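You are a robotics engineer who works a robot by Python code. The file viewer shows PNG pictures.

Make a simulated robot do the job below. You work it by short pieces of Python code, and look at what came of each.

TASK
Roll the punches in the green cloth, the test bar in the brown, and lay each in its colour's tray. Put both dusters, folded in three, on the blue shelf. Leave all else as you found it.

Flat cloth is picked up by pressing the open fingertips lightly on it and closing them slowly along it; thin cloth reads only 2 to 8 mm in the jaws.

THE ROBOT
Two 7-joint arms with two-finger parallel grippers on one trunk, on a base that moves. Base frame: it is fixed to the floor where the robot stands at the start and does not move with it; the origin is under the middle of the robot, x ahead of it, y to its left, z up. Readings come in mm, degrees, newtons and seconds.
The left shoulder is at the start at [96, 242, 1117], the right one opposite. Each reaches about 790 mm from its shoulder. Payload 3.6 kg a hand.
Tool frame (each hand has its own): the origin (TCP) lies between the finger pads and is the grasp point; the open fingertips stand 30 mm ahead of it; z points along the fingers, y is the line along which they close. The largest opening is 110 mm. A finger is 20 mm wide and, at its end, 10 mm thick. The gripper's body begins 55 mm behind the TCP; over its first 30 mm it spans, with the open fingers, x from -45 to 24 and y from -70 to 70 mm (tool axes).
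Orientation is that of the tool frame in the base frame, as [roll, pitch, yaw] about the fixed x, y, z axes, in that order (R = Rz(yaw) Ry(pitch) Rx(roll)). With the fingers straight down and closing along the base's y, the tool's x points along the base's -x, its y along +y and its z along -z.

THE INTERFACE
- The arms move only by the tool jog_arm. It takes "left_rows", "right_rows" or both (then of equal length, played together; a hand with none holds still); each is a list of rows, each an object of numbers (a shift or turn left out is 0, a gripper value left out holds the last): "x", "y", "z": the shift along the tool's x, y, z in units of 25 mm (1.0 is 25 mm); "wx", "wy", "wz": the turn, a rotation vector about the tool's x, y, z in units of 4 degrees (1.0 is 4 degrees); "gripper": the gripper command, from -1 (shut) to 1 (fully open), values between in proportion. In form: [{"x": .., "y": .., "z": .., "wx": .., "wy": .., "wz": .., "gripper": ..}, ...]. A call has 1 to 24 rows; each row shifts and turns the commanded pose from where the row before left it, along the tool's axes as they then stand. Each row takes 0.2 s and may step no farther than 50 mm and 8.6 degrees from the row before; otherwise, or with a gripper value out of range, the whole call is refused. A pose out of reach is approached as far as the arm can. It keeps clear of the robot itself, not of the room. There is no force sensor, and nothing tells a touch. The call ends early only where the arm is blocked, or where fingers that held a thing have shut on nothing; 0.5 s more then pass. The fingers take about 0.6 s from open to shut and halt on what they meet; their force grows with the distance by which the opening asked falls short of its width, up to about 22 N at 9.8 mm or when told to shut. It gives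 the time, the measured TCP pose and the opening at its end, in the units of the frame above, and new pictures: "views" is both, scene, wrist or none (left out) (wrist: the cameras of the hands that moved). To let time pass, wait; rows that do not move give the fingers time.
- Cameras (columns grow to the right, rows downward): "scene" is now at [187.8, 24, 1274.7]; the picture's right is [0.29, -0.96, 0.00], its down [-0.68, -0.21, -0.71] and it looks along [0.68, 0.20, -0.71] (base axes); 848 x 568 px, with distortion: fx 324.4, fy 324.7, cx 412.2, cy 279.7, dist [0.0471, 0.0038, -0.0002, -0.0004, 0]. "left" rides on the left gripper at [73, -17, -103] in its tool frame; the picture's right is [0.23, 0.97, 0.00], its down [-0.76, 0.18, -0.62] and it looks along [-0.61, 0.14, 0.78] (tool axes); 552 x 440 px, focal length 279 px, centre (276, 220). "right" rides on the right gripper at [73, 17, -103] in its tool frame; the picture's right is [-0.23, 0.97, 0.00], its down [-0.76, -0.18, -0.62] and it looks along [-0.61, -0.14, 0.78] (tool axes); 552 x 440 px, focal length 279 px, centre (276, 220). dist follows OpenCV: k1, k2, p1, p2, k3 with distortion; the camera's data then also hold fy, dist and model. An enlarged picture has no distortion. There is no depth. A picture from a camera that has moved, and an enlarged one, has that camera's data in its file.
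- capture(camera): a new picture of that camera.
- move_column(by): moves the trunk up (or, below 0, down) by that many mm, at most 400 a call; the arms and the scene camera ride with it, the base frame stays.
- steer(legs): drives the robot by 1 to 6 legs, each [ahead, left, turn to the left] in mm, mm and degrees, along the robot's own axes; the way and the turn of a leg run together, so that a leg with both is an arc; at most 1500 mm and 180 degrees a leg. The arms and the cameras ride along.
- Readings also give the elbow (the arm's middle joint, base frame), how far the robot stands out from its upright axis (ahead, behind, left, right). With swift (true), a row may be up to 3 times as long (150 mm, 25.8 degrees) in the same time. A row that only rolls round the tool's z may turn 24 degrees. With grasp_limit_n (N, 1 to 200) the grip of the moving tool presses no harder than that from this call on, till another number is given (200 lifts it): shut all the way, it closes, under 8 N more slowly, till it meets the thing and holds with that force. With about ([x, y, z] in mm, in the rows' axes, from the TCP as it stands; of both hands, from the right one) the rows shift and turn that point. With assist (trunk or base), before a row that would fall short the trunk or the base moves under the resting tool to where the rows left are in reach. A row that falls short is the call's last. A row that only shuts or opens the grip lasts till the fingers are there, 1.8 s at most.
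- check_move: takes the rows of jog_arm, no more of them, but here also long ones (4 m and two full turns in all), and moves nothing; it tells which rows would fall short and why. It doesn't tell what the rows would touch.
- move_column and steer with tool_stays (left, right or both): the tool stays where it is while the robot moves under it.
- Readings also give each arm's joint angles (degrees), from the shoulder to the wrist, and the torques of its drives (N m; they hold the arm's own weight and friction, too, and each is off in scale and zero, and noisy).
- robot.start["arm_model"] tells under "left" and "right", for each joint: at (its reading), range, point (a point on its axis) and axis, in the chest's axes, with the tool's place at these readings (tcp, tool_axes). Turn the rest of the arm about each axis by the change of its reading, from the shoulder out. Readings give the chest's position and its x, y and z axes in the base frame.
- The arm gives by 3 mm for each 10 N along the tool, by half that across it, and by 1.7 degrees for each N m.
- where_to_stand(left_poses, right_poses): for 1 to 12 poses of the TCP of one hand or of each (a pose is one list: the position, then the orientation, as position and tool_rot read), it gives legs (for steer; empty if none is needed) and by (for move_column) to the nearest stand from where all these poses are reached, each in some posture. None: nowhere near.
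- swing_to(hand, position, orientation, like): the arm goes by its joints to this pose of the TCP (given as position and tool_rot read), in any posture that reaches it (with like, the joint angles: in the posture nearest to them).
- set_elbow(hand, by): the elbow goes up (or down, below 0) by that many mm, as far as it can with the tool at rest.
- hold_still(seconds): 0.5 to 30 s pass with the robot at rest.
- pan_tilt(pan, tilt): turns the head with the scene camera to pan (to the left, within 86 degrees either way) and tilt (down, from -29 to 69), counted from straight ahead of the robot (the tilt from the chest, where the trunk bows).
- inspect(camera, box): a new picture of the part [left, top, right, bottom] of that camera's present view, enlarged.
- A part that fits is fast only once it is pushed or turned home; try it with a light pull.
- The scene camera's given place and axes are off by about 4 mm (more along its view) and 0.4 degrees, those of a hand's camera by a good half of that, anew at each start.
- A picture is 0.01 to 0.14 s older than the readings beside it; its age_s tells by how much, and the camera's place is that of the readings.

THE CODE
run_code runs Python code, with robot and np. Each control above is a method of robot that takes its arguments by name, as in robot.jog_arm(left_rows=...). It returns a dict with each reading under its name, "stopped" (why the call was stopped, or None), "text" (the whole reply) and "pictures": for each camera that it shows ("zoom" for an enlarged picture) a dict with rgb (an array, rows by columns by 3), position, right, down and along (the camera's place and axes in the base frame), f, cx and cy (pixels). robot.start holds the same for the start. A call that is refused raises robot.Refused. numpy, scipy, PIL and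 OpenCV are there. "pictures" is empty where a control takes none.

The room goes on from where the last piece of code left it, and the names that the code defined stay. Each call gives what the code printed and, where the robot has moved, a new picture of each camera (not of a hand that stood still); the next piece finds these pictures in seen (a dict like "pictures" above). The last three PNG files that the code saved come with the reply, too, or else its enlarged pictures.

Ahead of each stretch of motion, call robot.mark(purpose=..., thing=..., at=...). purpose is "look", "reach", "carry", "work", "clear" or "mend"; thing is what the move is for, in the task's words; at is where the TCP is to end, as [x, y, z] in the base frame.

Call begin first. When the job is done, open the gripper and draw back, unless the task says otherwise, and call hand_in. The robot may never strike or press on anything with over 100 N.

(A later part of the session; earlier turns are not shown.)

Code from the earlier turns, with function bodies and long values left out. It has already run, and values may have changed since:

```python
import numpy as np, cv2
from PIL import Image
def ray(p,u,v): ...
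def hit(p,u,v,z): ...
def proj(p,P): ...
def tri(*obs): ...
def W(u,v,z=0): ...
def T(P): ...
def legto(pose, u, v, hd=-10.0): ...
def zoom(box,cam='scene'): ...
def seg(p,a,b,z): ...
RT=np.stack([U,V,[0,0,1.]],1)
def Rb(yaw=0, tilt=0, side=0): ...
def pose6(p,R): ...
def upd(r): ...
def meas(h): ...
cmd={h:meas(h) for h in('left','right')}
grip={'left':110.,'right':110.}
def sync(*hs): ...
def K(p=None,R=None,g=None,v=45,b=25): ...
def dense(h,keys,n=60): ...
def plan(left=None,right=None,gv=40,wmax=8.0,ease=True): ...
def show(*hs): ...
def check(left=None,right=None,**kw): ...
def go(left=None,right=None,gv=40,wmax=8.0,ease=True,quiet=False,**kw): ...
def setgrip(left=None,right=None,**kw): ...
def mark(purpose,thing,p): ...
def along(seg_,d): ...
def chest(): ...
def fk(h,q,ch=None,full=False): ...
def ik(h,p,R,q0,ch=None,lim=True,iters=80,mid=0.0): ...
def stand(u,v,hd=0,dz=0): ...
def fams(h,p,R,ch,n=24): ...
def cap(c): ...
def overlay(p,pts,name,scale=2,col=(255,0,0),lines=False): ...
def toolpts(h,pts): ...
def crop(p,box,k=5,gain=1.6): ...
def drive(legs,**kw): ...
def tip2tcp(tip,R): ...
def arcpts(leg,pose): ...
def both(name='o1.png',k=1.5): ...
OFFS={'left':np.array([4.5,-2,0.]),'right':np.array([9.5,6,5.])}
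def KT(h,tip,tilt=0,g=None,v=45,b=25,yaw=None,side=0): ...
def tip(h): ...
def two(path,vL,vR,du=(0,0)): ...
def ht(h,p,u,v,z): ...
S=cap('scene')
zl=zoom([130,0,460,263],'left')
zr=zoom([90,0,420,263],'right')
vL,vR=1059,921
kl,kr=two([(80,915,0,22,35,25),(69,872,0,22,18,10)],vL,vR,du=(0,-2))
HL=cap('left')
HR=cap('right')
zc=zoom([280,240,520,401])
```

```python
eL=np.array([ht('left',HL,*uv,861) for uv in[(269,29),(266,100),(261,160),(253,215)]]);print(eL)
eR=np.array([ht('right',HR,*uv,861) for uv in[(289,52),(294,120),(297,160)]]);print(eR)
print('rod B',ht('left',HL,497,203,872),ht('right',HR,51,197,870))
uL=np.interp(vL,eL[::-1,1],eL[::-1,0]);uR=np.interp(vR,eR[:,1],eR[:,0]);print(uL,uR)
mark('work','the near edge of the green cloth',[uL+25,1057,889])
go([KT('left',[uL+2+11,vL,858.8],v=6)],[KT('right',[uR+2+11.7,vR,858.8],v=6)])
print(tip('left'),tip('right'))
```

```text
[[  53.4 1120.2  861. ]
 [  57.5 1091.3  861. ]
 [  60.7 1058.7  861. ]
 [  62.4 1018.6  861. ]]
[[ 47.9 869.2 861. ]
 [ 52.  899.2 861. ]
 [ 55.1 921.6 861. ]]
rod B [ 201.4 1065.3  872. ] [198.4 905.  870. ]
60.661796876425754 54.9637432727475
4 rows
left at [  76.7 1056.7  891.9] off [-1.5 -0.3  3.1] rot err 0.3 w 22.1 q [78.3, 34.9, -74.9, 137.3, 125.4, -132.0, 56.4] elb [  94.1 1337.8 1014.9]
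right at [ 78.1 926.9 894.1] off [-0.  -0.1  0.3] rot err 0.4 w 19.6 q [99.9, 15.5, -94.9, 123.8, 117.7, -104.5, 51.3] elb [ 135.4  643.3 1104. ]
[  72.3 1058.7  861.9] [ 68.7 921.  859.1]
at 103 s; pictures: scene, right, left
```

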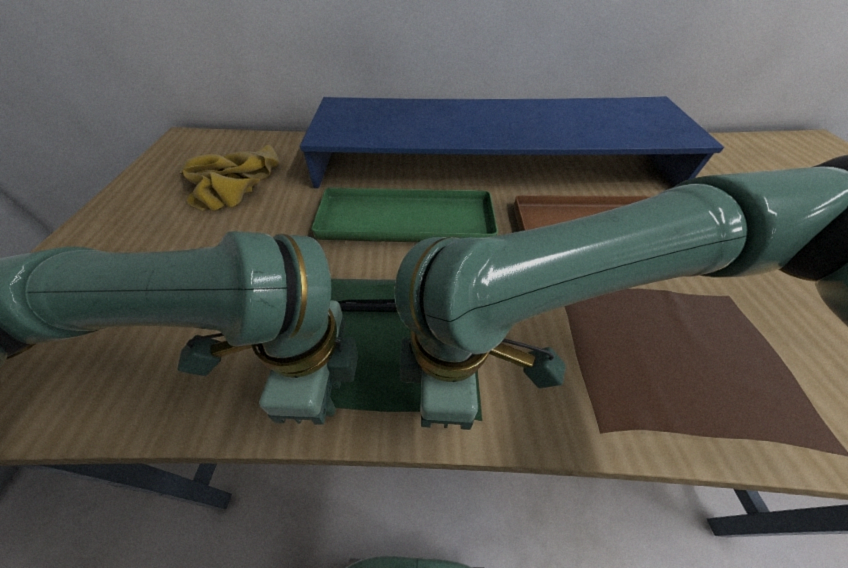

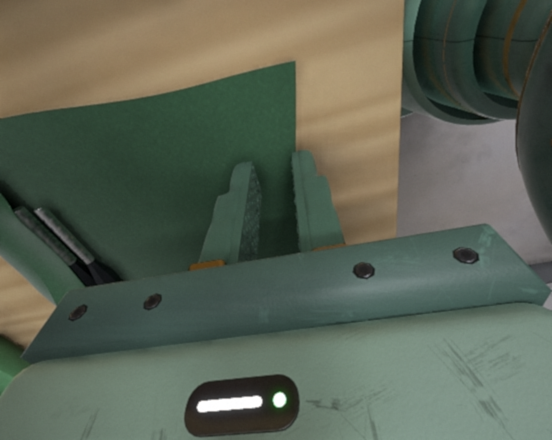

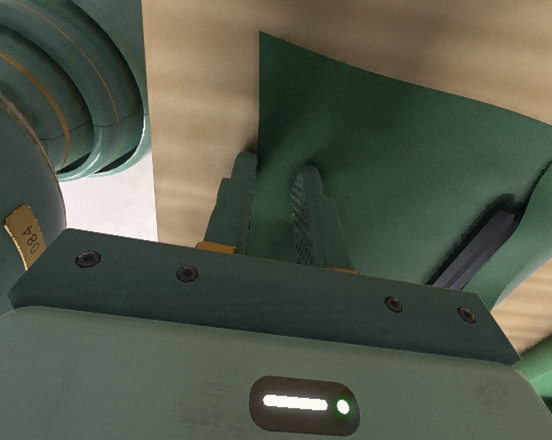

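```python
go([K(cmd['left'][0]+[0,0,1],v=6)],[K(cmd['right'][0]+[0,0,-3],v=6)])
def pinch(hs,du,press=2.0,gv=4.5):
    ks={}
    for h,d in zip(hs,du):
        c=cmd[h][0];off=meas(h)[0][2]-c[2]
        z=meas(h)[0][2]-press if off>1.2 else c[2]-1.5
        d=np.array(d,float)
        ks[h]=[K([c[0]+d[0]*.15,c[1]+d[1]*.15,z],None,grip[h]-3,b=0),K([c[0]+d[0],c[1]+d[1],z],None,5,b=0),K(None,None,0)]
    return go(**ks,gv=gv,ease=False)
if meas('right')[0][2]-cmd['right'][0][2]>1.2:
    pinch(('left','right'),((8,0),(7,0)))
    zl=zoom([130,0,460,263],'left');zr=zoom([90,0,420,263],'right')
```

```text
1 rows
left at [  77.  1056.7  891.9] off [-1.2 -0.3  2.1] rot err 0.3 w 22.1 q [78.3, 34.9, -74.9, 137.2, 125.4, -132.0, 56.4] elb [  94.1 1337.8 1014.9]
right at [ 78.2 926.9 893.9] off [ 0.1 -0.1  3.1] rot err 0.4 w 22.2 q [99.9, 15.5, -94.9, 123.8, 117.5, -104.5, 51.3] elb [ 135.3  642.7 1103.2]
5 rows
left at [  85.8 1056.5  892.1] off [-0.3 -0.5  2.2] rot err 0.3 w 0.0 q [78.3, 34.9, -74.3, 135.6, 125.2, -132.0, 54.6] elb [  93.9 1338.9 1015. ]
right at [ 85.3 927.3 894.1] off [0.1 0.3 2.2] rot err 0.2 w 0.0 q [99.8, 15.7, -94.7, 122.3, 118.2, -104.6, 49.6] elb [ 135.3  642.7 1103.2]
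at 105 s; pictures: scene, right, left, 193_zoom.png, 194_zoom.png
```

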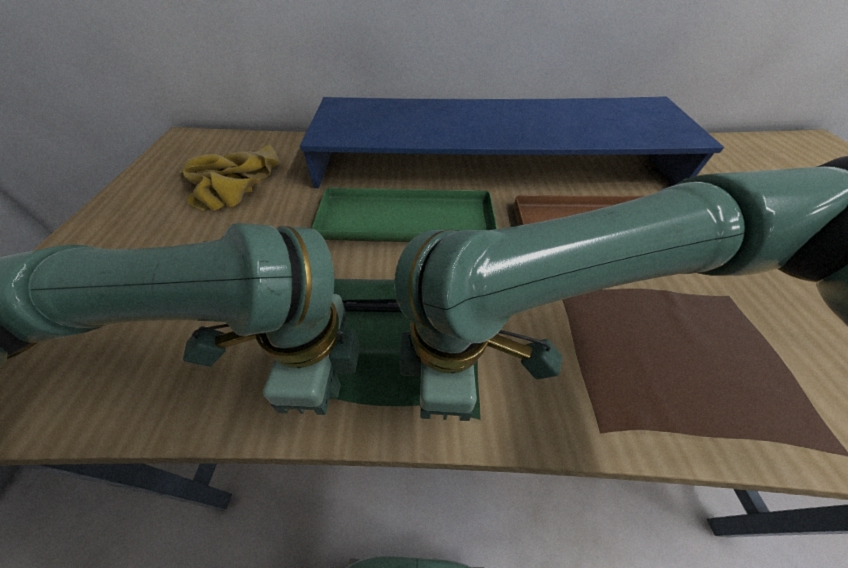

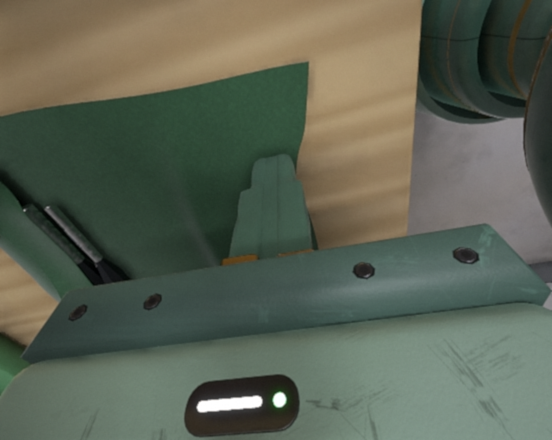

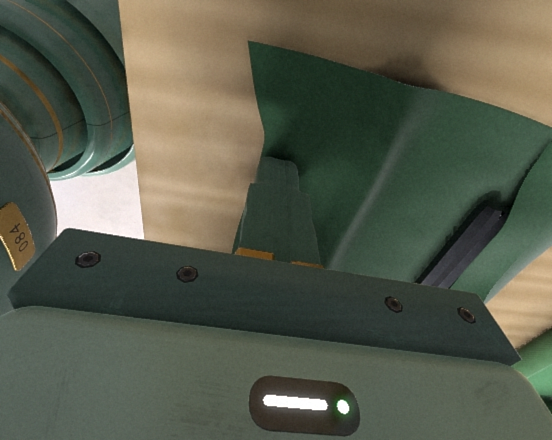

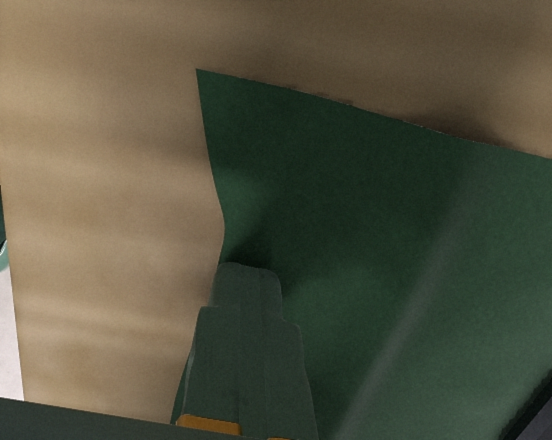

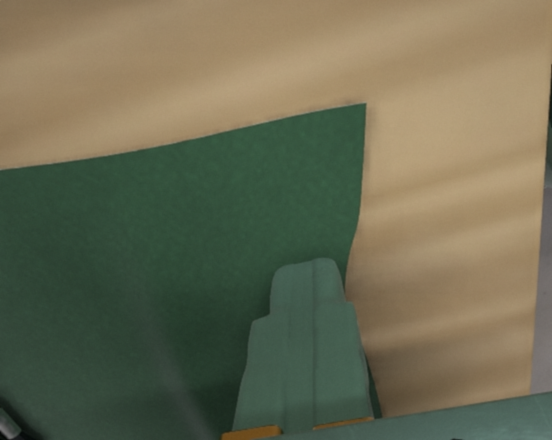

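```python
mark('mend','the near edge of the green cloth',[95,1057,889])
tl,tr=tip('left'),tip('right')
go([KT('left',[tl[0],vL,868],g=0,v=10,b=0),KT('left',[tl[0]+9,vL,870],g=36,v=10)],[KT('right',[tr[0],vR,865],g=0,v=10,b=0),KT('right',[tr[0]+7,vR,867],g=36,v=10)],ease=False)
HL=cap('left');HR=cap('right');both()
```

```text
2 rows
left at [  95.2 1057.   900.2] off [0.2 0.  0.2] rot err 0.3 w 36.0 q [78.9, 34.9, -72.9, 134.1, 127.3, -133.2, 53.9] elb [  95.  1338.1 1019.9]
right at [ 92.7 927.3 901.8] off [ 0.5  0.3 -0.2] rot err 0.2 w 36.0 q [100.8, 15.9, -94.1, 121.2, 119.6, -104.9, 48.3] elb [ 134.8  640.3 1110.1]
at 106 s; pictures: scene, right, left, o1.png
```

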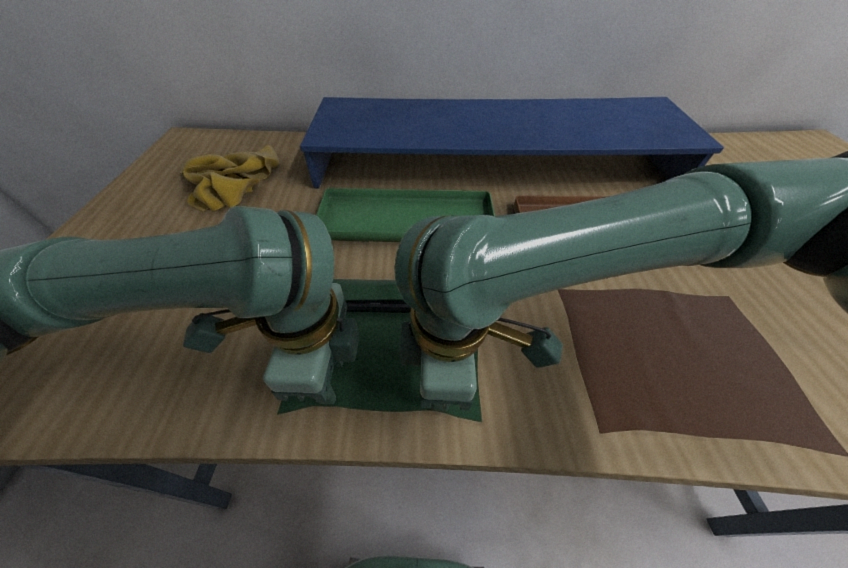

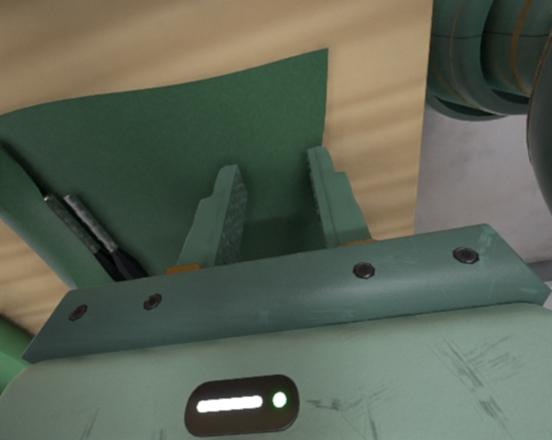

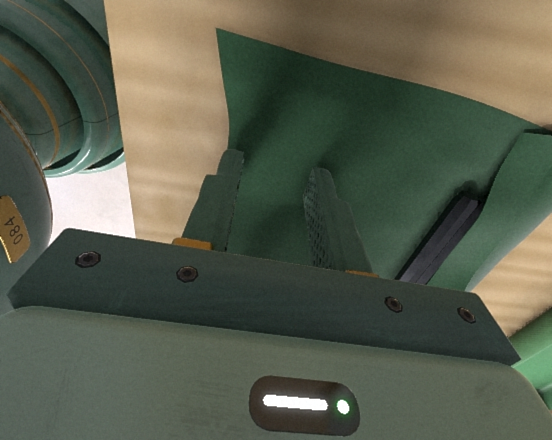

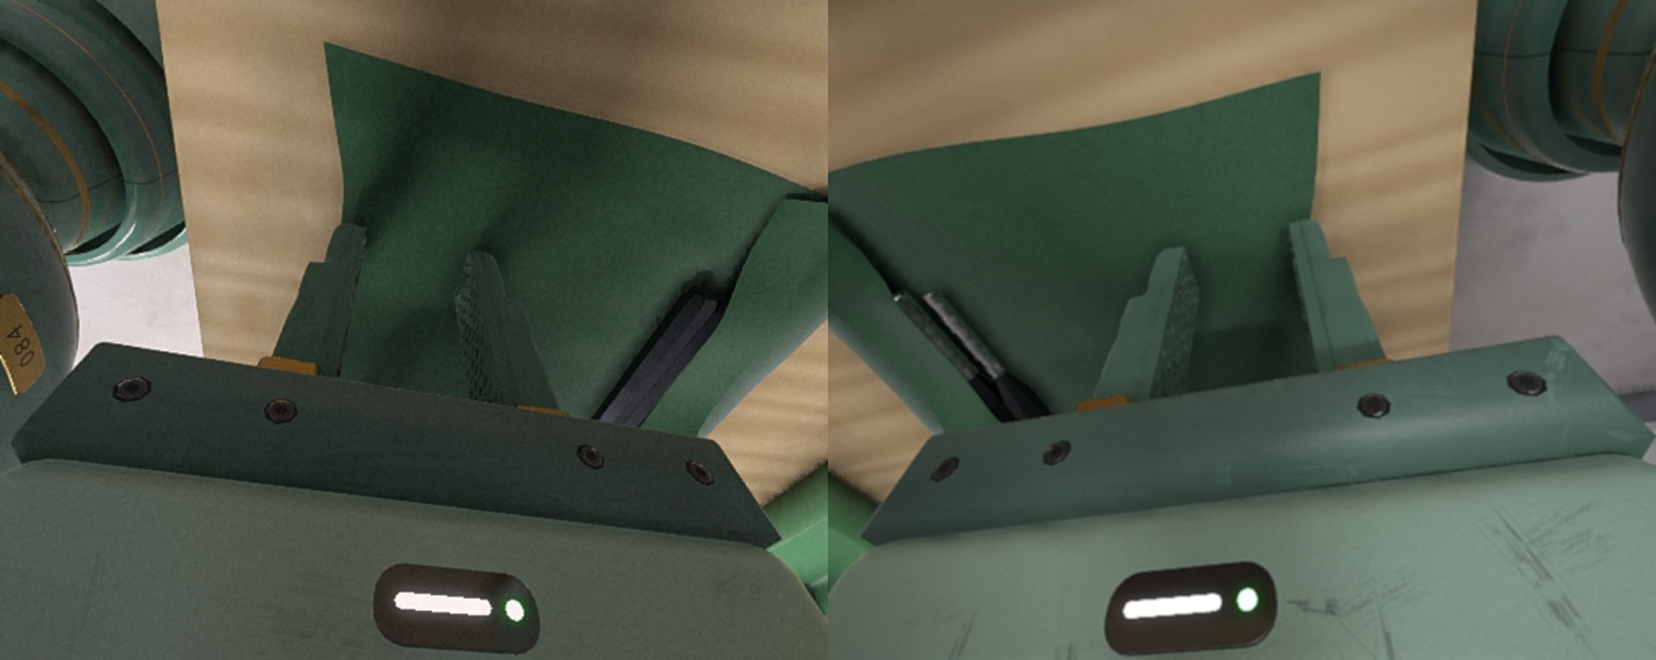

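```python
uL=ht('left',HL,229,143,862)[0];uR=ht('right',HR,323,143,859)[0];print(uL,uR)
go([KT('left',[uL+3.5+18,vL,859.6],v=6)],[KT('right',[uR+4.5+18,vR,856.6],v=6)])
pinch(('left','right'),((13,0),(13,0)))
zl=zoom([130,0,460,263],'left');zr=zoom([90,0,420,263],'right')
```

```text
63.6952318841754 56.36596918304795
2 rows
left at [  90.9 1056.8  891.9] off [ 1.2 -0.2  2.3] rot err 0.4 w 35.7 q [77.3, 34.9, -73.4, 134.7, 125.2, -132.9, 53.9] elb [  92.  1338.5 1013.1]
right at [ 88.8 927.5 894. ] off [0.4 0.5 2.4] rot err 0.3 w 36.1 q [99.7, 15.7, -94.9, 121.8, 117.7, -104.4, 49.0] elb [ 134.9  641.3 1104. ]
8 rows
left at [ 102.3 1056.6  891.9] off [-0.4 -0.4  2. ] rot err 0.2 w 2.0 q [77.3, 34.9, -72.6, 132.2, 125.3, -132.7, 51.3] elb [  92.  1338.5 1013.1]
right at [100.1 927.6 894.2] off [-1.2  0.6  2.2] rot err 0.1 w 1.9 q [99.6, 16.0, -94.6, 119.5, 118.3, -104.6, 46.3] elb [ 133.8  640.3 1103.9]
at 109 s; pictures: scene, right, left, 202_zoom.png, 203_zoom.png
```

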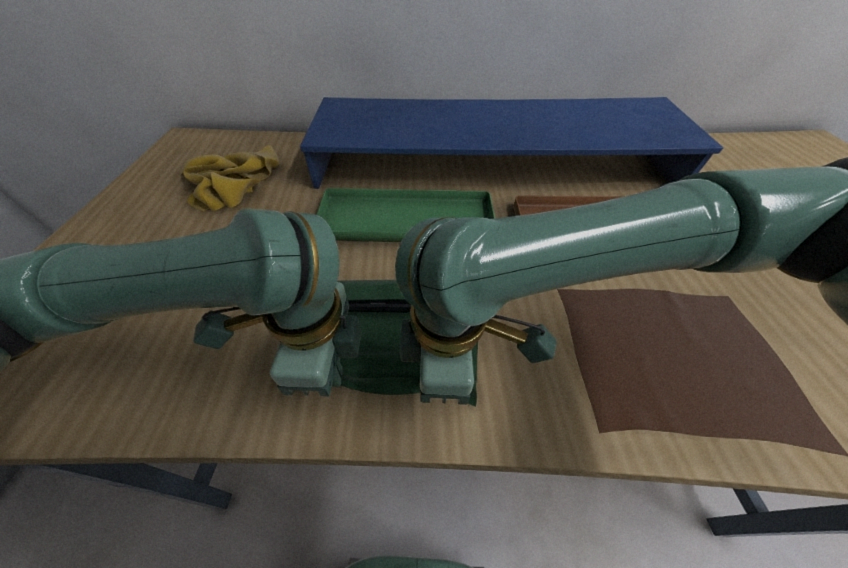

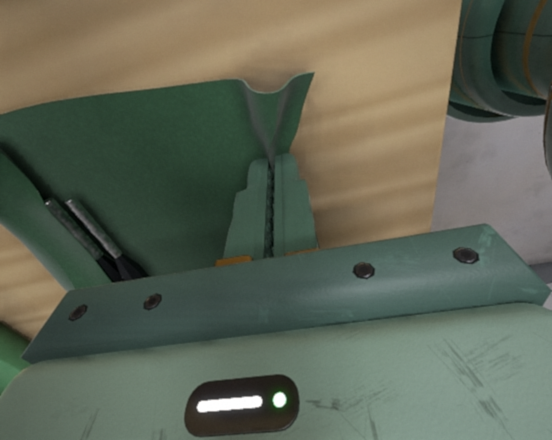

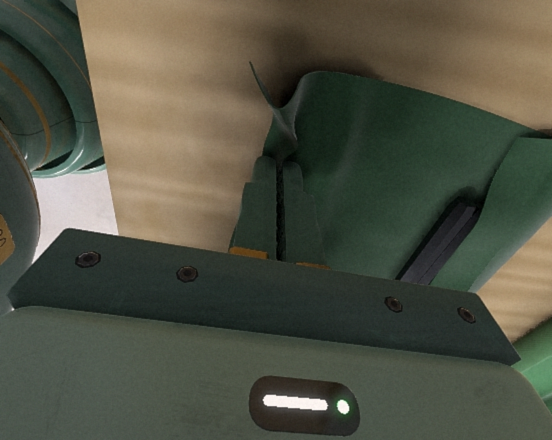

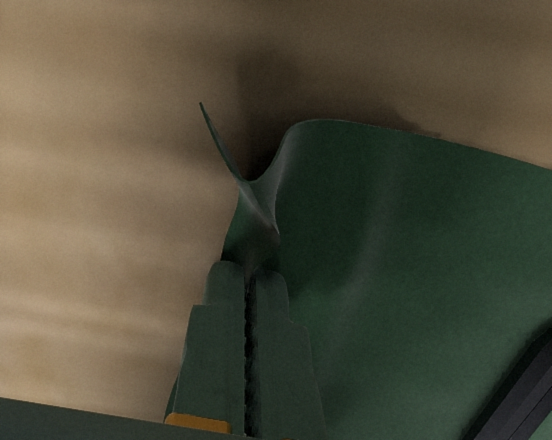

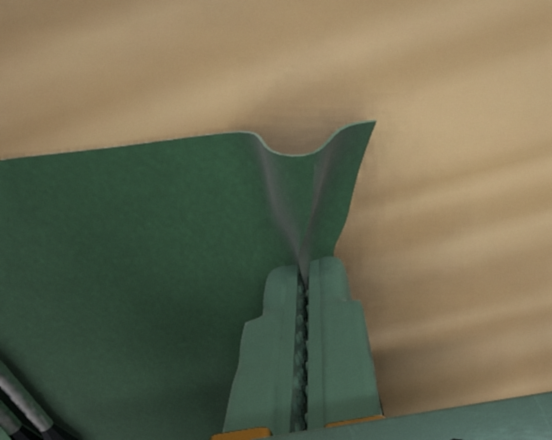

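```python
mark('work','the green cloth',[277,1057,904])
path=[(108,892,0,None,14,20),(142,935,0,None,18,25),(195,955,0,None,18,25),(245,932,0,None,15,20),(268,895,0,None,12,10),(272,878,0,None,8,10)]
kl,kr=two(path,vL,vR,du=(0,3));check(kl,kr);go(kl,kr)
zc=zoom([300,235,500,369]);zl=zoom([90,0,420,263],'left');zr=zoom([130,0,460,263],'right')
```

```text
20 rows: every row is in reach
20 rows
left at [ 276.6 1056.8  907.9] off [ 0.1 -0.2 -0.1] rot err 0.2 w 1.9 q [80.4, 24.6, -63.1, 92.5, 121.8, -136.6, 21.9] elb [ 119.  1288.5 1023. ]
right at [285.  926.3 912.5] off [ 0.5 -0.7 -0.5] rot err 0.3 w 1.9 q [97.1, 9.6, -85.6, 76.9, 121.1, -112.5, 13.6] elb [ 138.9  674.6 1094.1]
at 114 s; pictures: scene, right, left, 207_zoom.png, 208_zoom.png, 209_zoom.png
```

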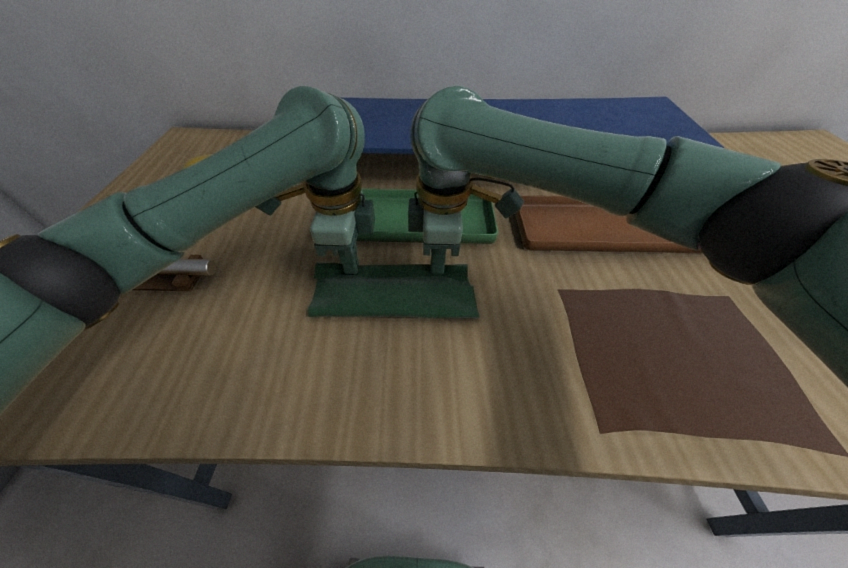

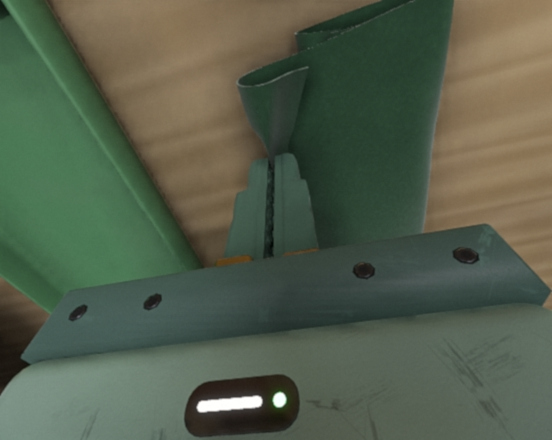

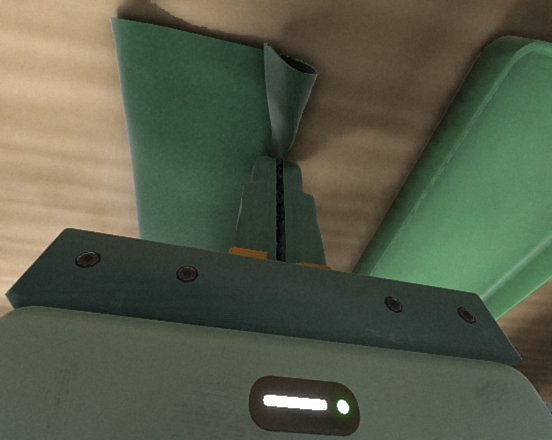

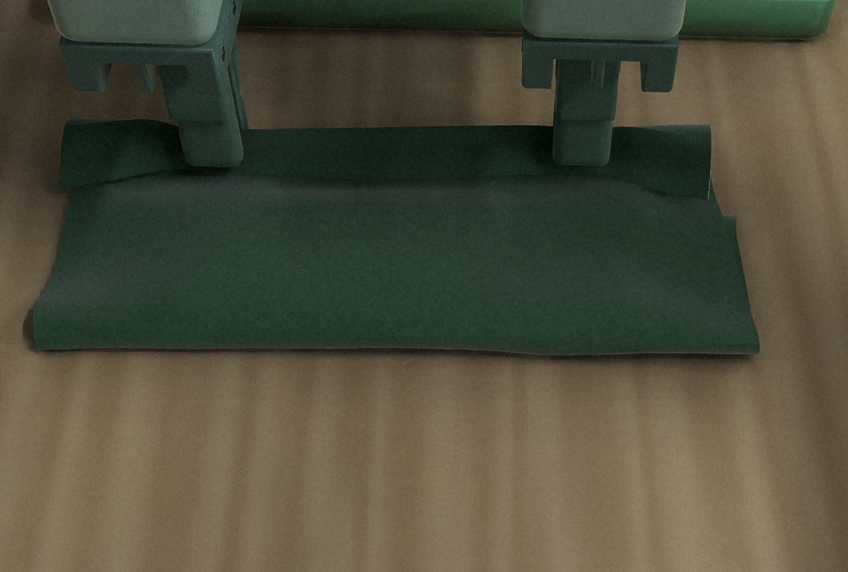

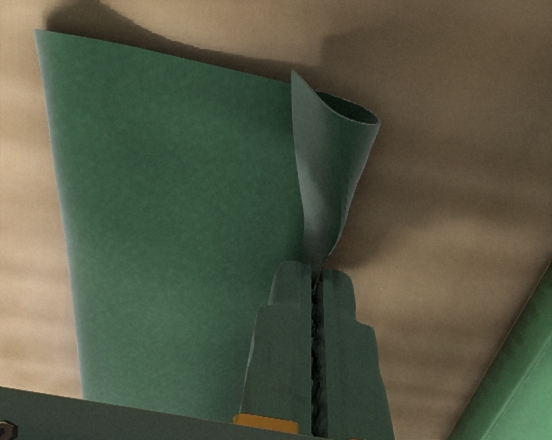

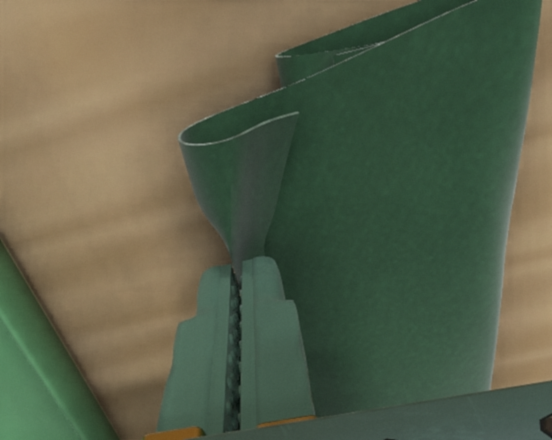

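```python
print([T(hit(zc,u,v,864)) for u,v in((40,349),(200,349),(400,349),(540,353),(755,353))])
kl,kr=two([(287,873,0,None,6,10)],vL,vR,du=(0,3));go(kl,kr)
zc=zoom([300,235,500,369]);zl=zoom([70,0,400,263],'left');zr=zoom([150,0,480,263],'right')
```

```text
[array([ 187.5, 1109.1,  864. ]), array([ 189.3, 1053.1,  864. ]), array([191.4, 983.2, 864. ]), array([191.2, 934.3, 864. ]), array([193.5, 859.3, 864. ])]
4 rows
left at [ 291.7 1056.8  903.1] off [ 0.2 -0.2  0.1] rot err 0.3 w 2.0 q [80.0, 22.8, -62.1, 88.1, 119.5, -136.3, 18.4] elb [ 121.6 1279.8 1020. ]
right at [299.6 926.4 907.7] off [ 0.1 -0.6 -0.3] rot err 0.2 w 1.9 q [96.4, 7.9, -85.0, 71.9, 120.0, -112.3, 10.1] elb [ 139.4  683.9 1091. ]
at 115 s; pictures: scene, right, left, 212_zoom.png, 213_zoom.png, 214_zoom.png
```

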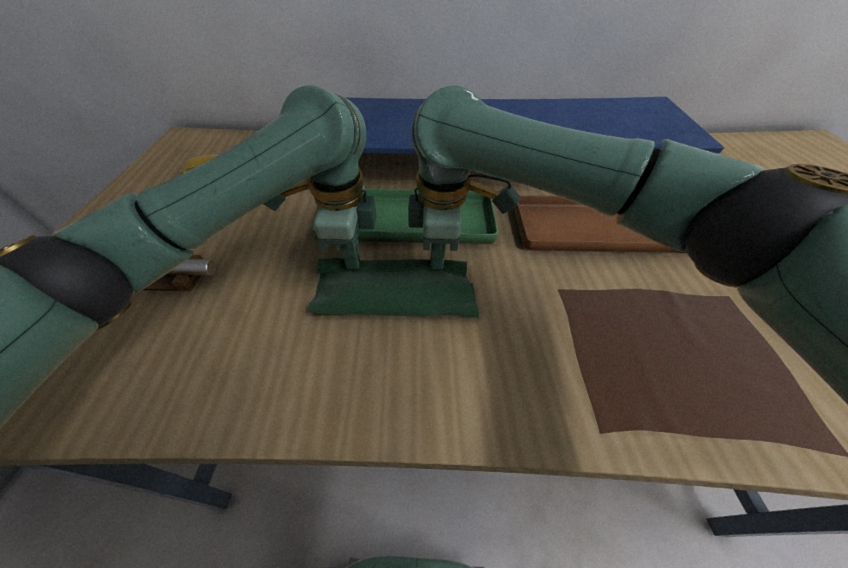

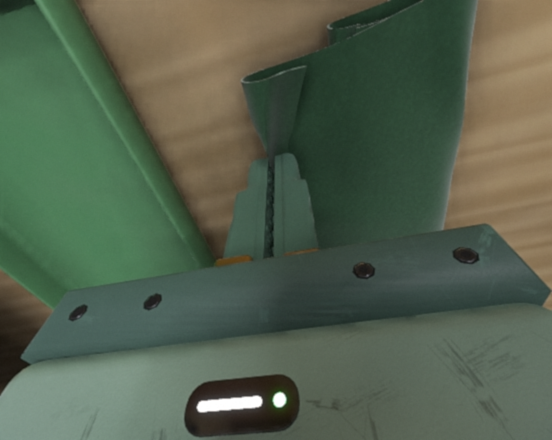

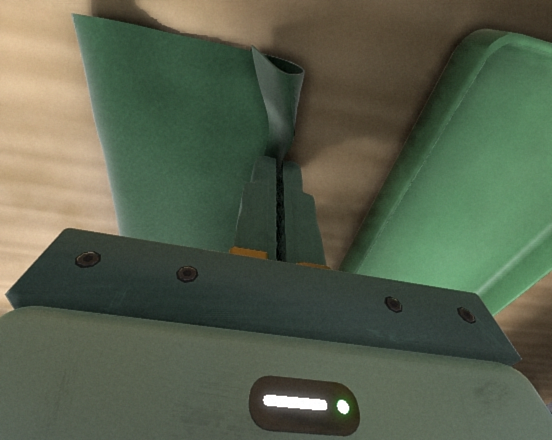

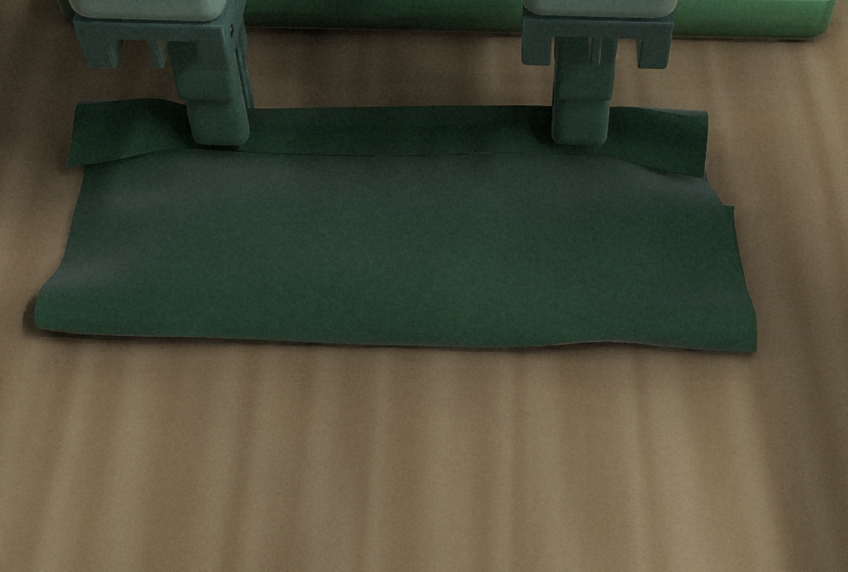

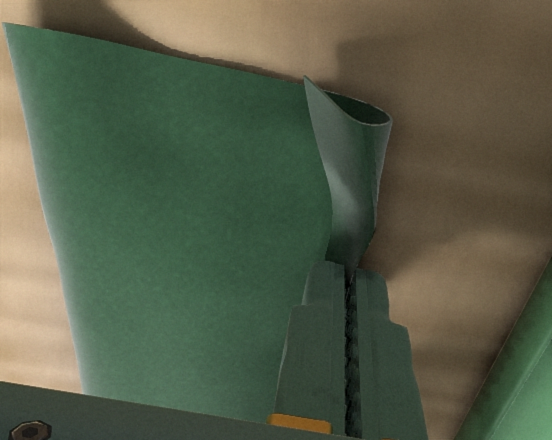

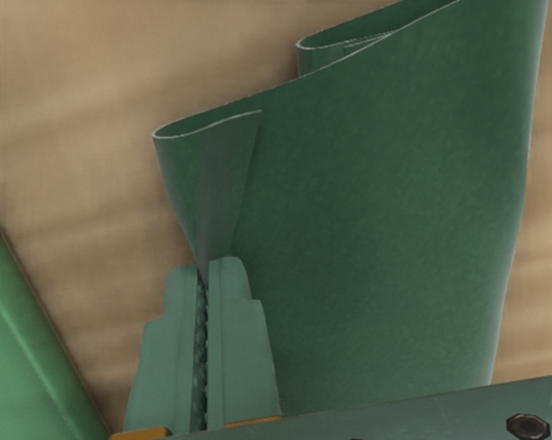

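```python
mark('clear','the green cloth',[230,1003,935])
kl=[KT('left',[289,vL,872],g=22,v=8,b=0),KT('left',[290,vL,915],g=40,v=22,b=20),KT('left',[229,1005,905],g=92,v=25)]
kr=[KT('right',[292,vR,872],g=22,v=8,b=0),KT('right',[293,vR-10,920],g=36,v=22,b=20),KT('right',[215,770,960],g=36,v=40)]
check(kl,kr);go(kl,kr,gv=20)
zc=zoom([300,235,500,369]);zl=zoom([70,0,480,300],'left');zr=zoom([150,80,420,295],'right')
```

```text
8 rows: every row is in reach
9 rows
left at [ 233.4 1002.6  935. ] off [-0.1 -0.4  0. ] rot err 0.2 w 91.7 q [87.0, 20.3, -69.8, 98.8, 127.9, -135.0, 34.8] elb [ 134.4 1264.9 1049.9]
right at [224.4 775.1 994.2] off [-0.1 -0.9 -0.8] rot err 0.3 w 34.9 q [107.7, 39.4, -85.1, 106.6, 136.8, -119.0, 17.8] elb [  82.3  523.5 1147. ]
at 117 s; pictures: scene, right, left, 218_zoom.png, 219_zoom.png, 220_zoom.png
```

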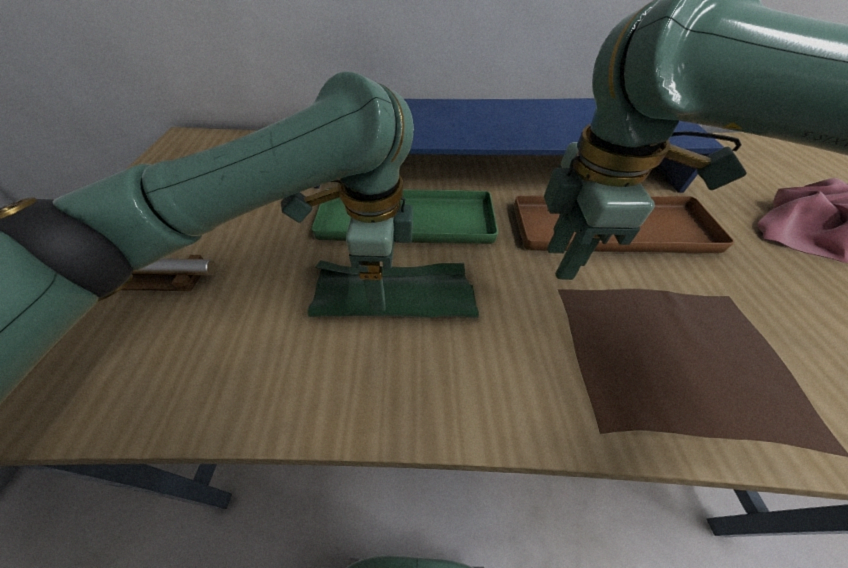

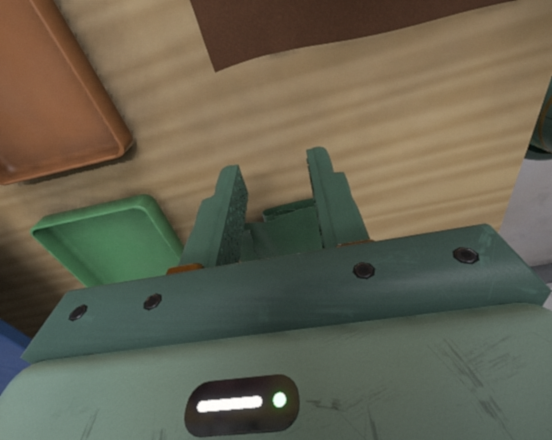

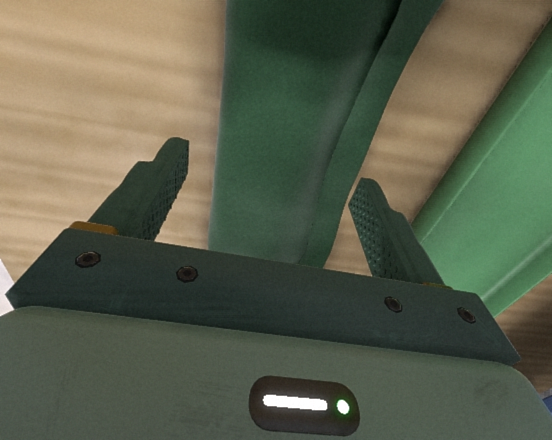

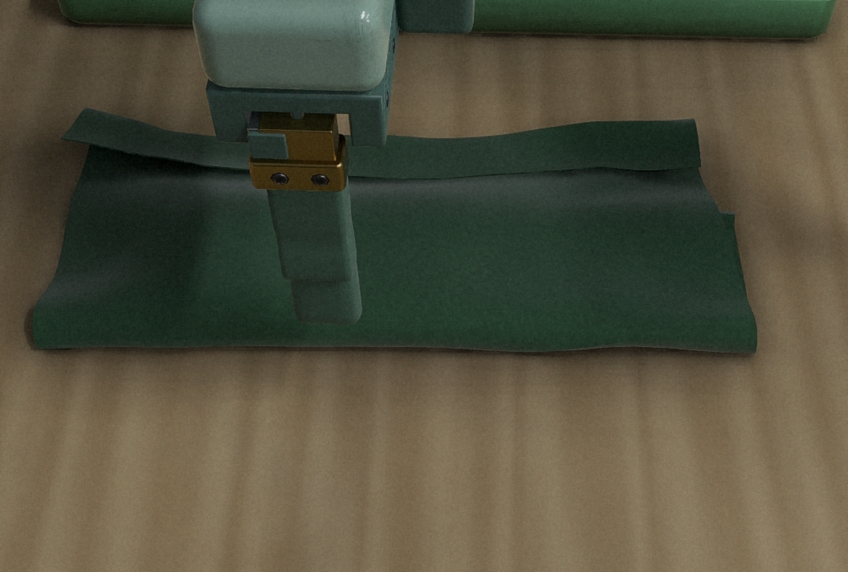

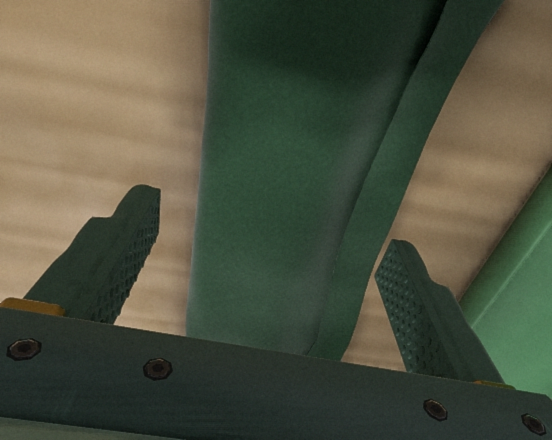

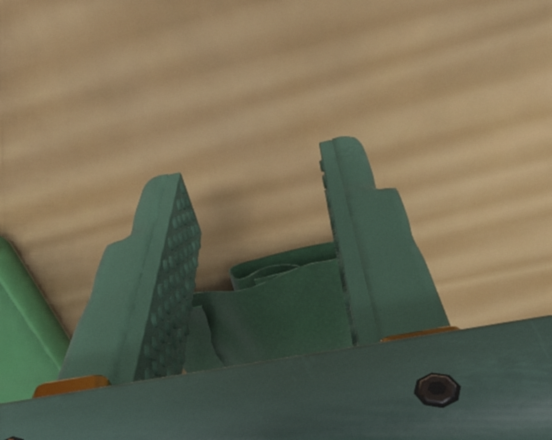

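```python
print('near',T(hit(zc,400,347,865)),'shoulder',T(hit(zc,400,200,879)),T(hit(zc,400,188,875)),'hem edge',T(hit(zc,400,178,868)),'apex',T(hit(zc,400,137,865)),'inner fold',T(hit(zc,730,213,868)))
print('L near',ht('left',zl,201,200,869),'shoulder',ht('left',zl,335,200,878),'hem edge',ht('left',zl,358,200,868),'apex',ht('left',zl,402,200,865))
```

```text
near [191.6 983.1 865. ] shoulder [246.6 986.2 879. ] [255.7 986.9 875. ] hem edge [266.5 987.9 868. ] apex [290.4 989.6 865. ] inner fold [253.1 863.3 868. ]
L near [194.1 994.5 869. ] shoulder [ 254.8 1011.7  878. ] hem edge [ 268.2 1009.9  868. ] apex [ 290.4 1013.2  865. ]
at 117 s; pictures: none, as the robot has not moved
```

```python
mark('reach','the green roll',[226,1003,893])
go(left=[KT('left',[221.5,1005,888],g=76,v=15,b=4),KT('left',[221.5,1005,863],g=76,v=9)])
zl=zoom([110,60,440,323],'left');Image.fromarray(zl['rgb']).save('o1.png')
go(left=[KT('left',[224.5,1005,863],g=58,b=0),KT('left',[224.5,1005,863],g=30,b=0),K(None,None,0)],gv=10,ease=False)
zl=zoom([110,20,440,283],'left');Image.fromarray(zl['rgb']).save('o2.png')
zc=zoom([300,235,500,369]);Image.fromarray(zc['rgb']).save('o3.png')
```

```text
5 rows
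left at [ 226.3 1001.7  892.7] off [ 0.3 -1.3 -0.3] rot err 0.1 w 75.7 q [79.8, 20.2, -68.7, 100.0, 120.5, -133.8, 33.1] elb [ 124.5 1264.  1013.9]
8 rows
left at [ 229.  1001.9  892.7] off [-0.  -1.1 -0.3] rot err 0.2 w 55.7 q [79.9, 20.1, -68.6, 99.4, 120.3, -133.8, 32.6] elb [ 124.5 1264.  1013.9]
at 121 s; pictures: scene, left, o1.png, o2.png, o3.png
```

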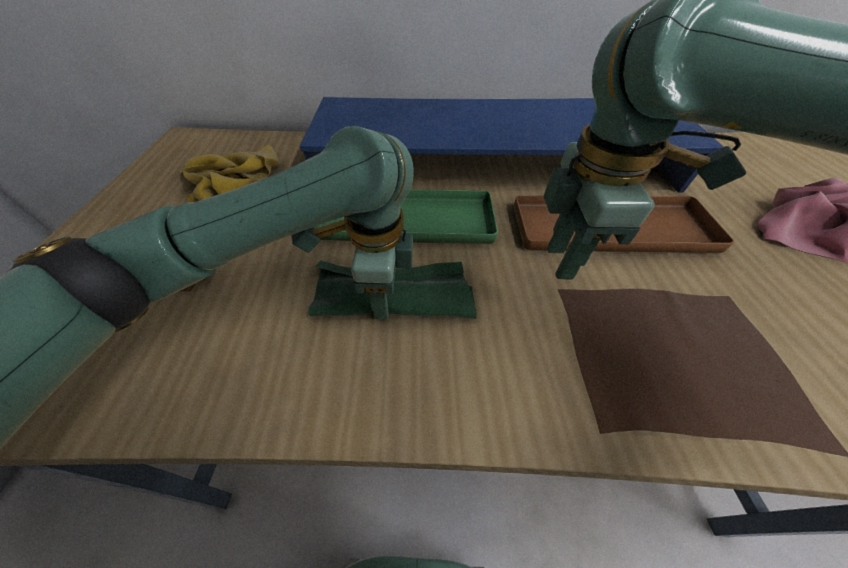

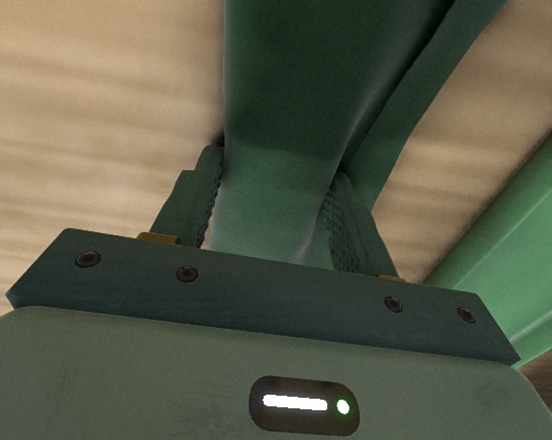

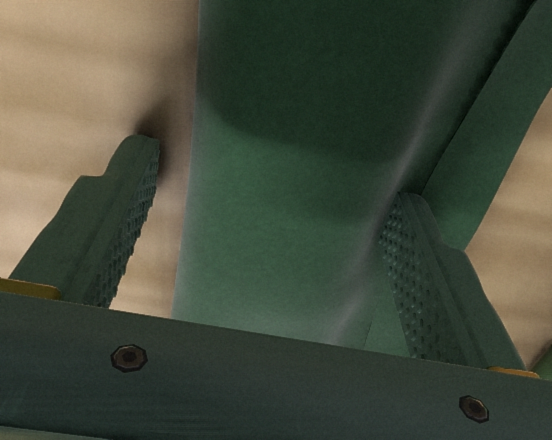

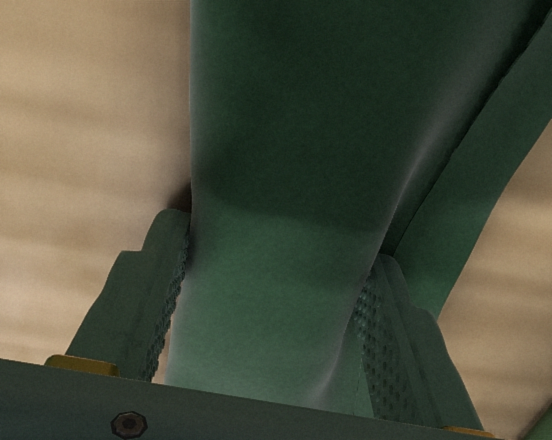

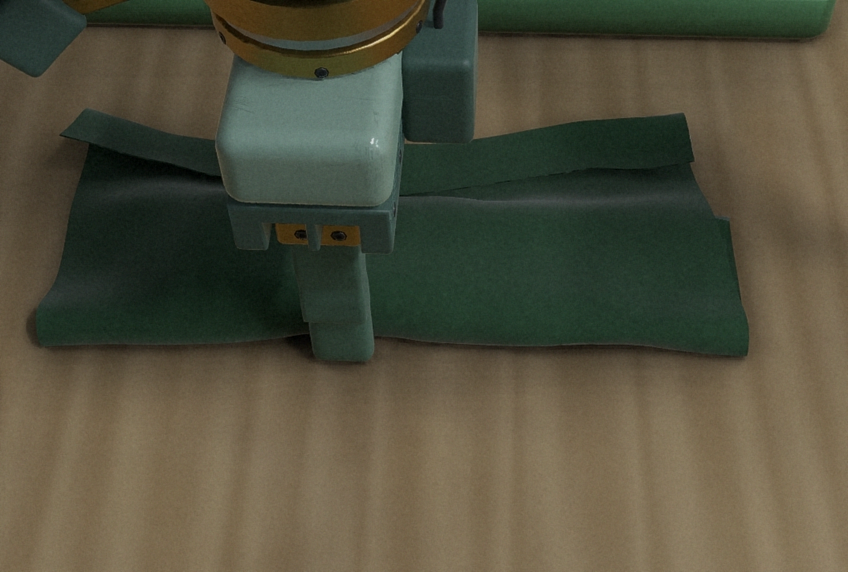

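```python
def hitv(p,u,v,vv):
    o,d=ray(p,u,v);o=T(o);d=RT.T@d;return o+d*(vv-o[1])/d[1]
print([hitv(HL,*uv,949) for uv in((50,205),(45,160),(30,110),(5,72))],[hitv(HR,*uv,949) for uv in((526,130),(528,80),(545,30),(535,175))])
mark('carry','the green roll',[432,994,897])
go(left=[KT('left',[226,1005,885],v=8,b=10),KT('left',[250,1002,935],v=16)])
zc=zoom([290,190,520,344]);zl=zoom([70,0,480,327],'left');zr=zoom([150,80,420,295],'right')
```

```text
[array([-84.7, 949. , 804.2]), array([-129. ,  949. ,  736.2]), array([-211.7,  949. ,  626.9]), array([-321.1,  949. ,  510.3])] [array([-50.4, 949. , 846.1]), array([-96.8, 949. , 775.2]), array([-187.6,  949. ,  658.1]), array([-27.3, 949. , 888.4])]
8 rows
left at [255.  998.9 964.2] off [ 0.5 -1.1 -0.8] rot err 0.1 w 55.7 q [91.1, 17.9, -68.7, 92.2, 132.3, -138.1, 33.5] elb [ 141.9 1251.8 1071. ]
at 123 s; pictures: scene, left, 229_zoom.png, 230_zoom.png, 231_zoom.png
```

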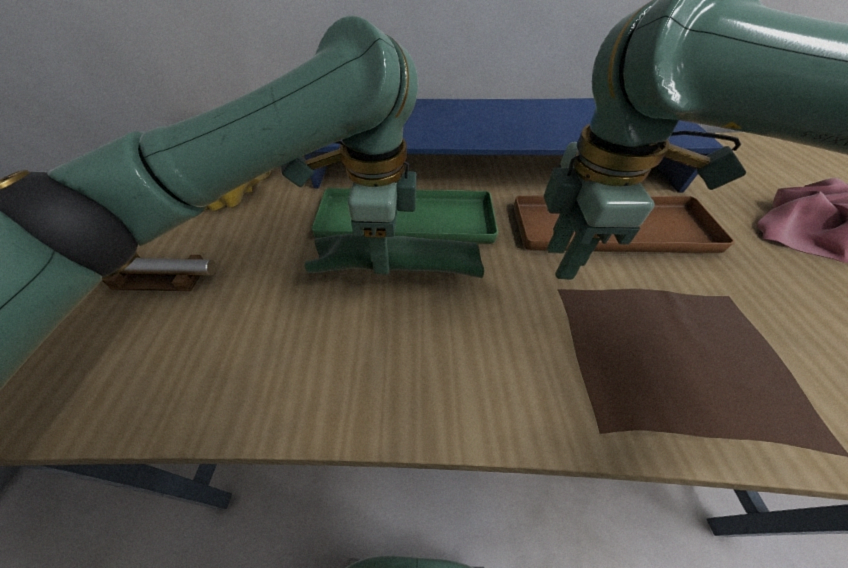

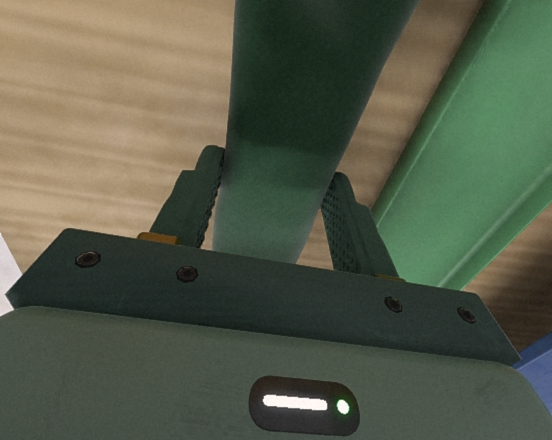

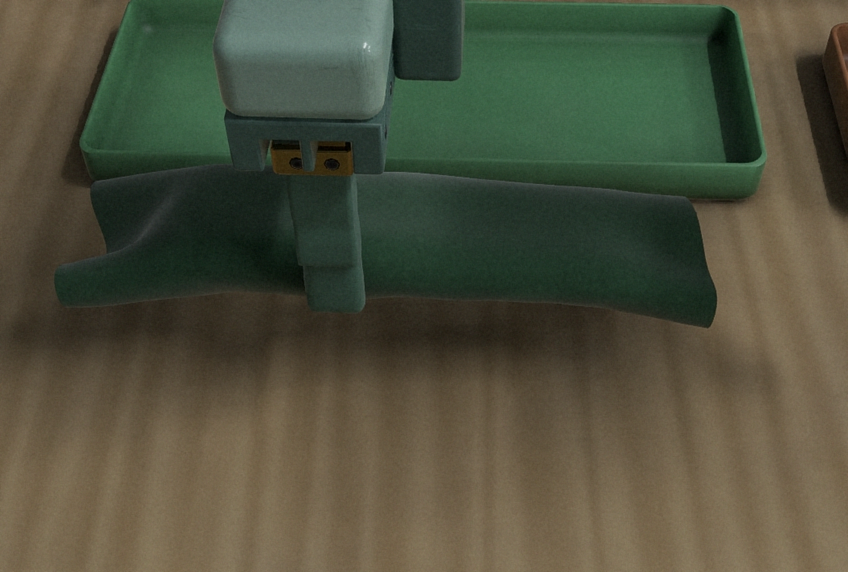

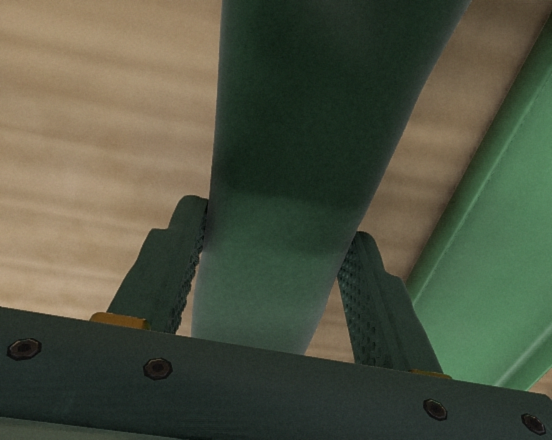

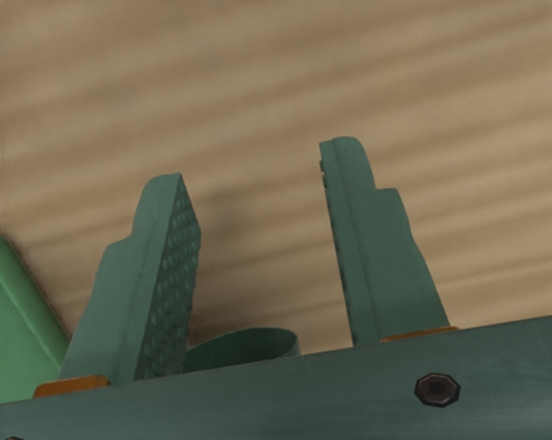

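```python
ks=[KT('left',[300,1000,918],1,v=18,b=20),KT('left',[340,998,897],3,v=15,b=15),KT('left',[405,997,894],7,v=14,b=6),KT('left',[420,997,880],8,v=7)]
a=check(ks)
if 'every row' in a['text']:
    go(left=ks)
    zc=zoom([300,160,520,307]);zl=zoom([70,0,480,327],'left');zr=zoom([20,170,220,329],'right')
```

```text
15 rows: every row is in reach
15 rows
left at [420.9 993.9 909.6] off [ 0.6 -1.1 -0.1] rot err 0.2 w 55.7 q [89.6, -4.0, -55.0, 35.9, 86.1, -113.5, -20.1] elb [ 142.8 1135.4 1068.9]
at 127 s; pictures: scene, left, 235_zoom.png, 236_zoom.png, 237_zoom.png
```

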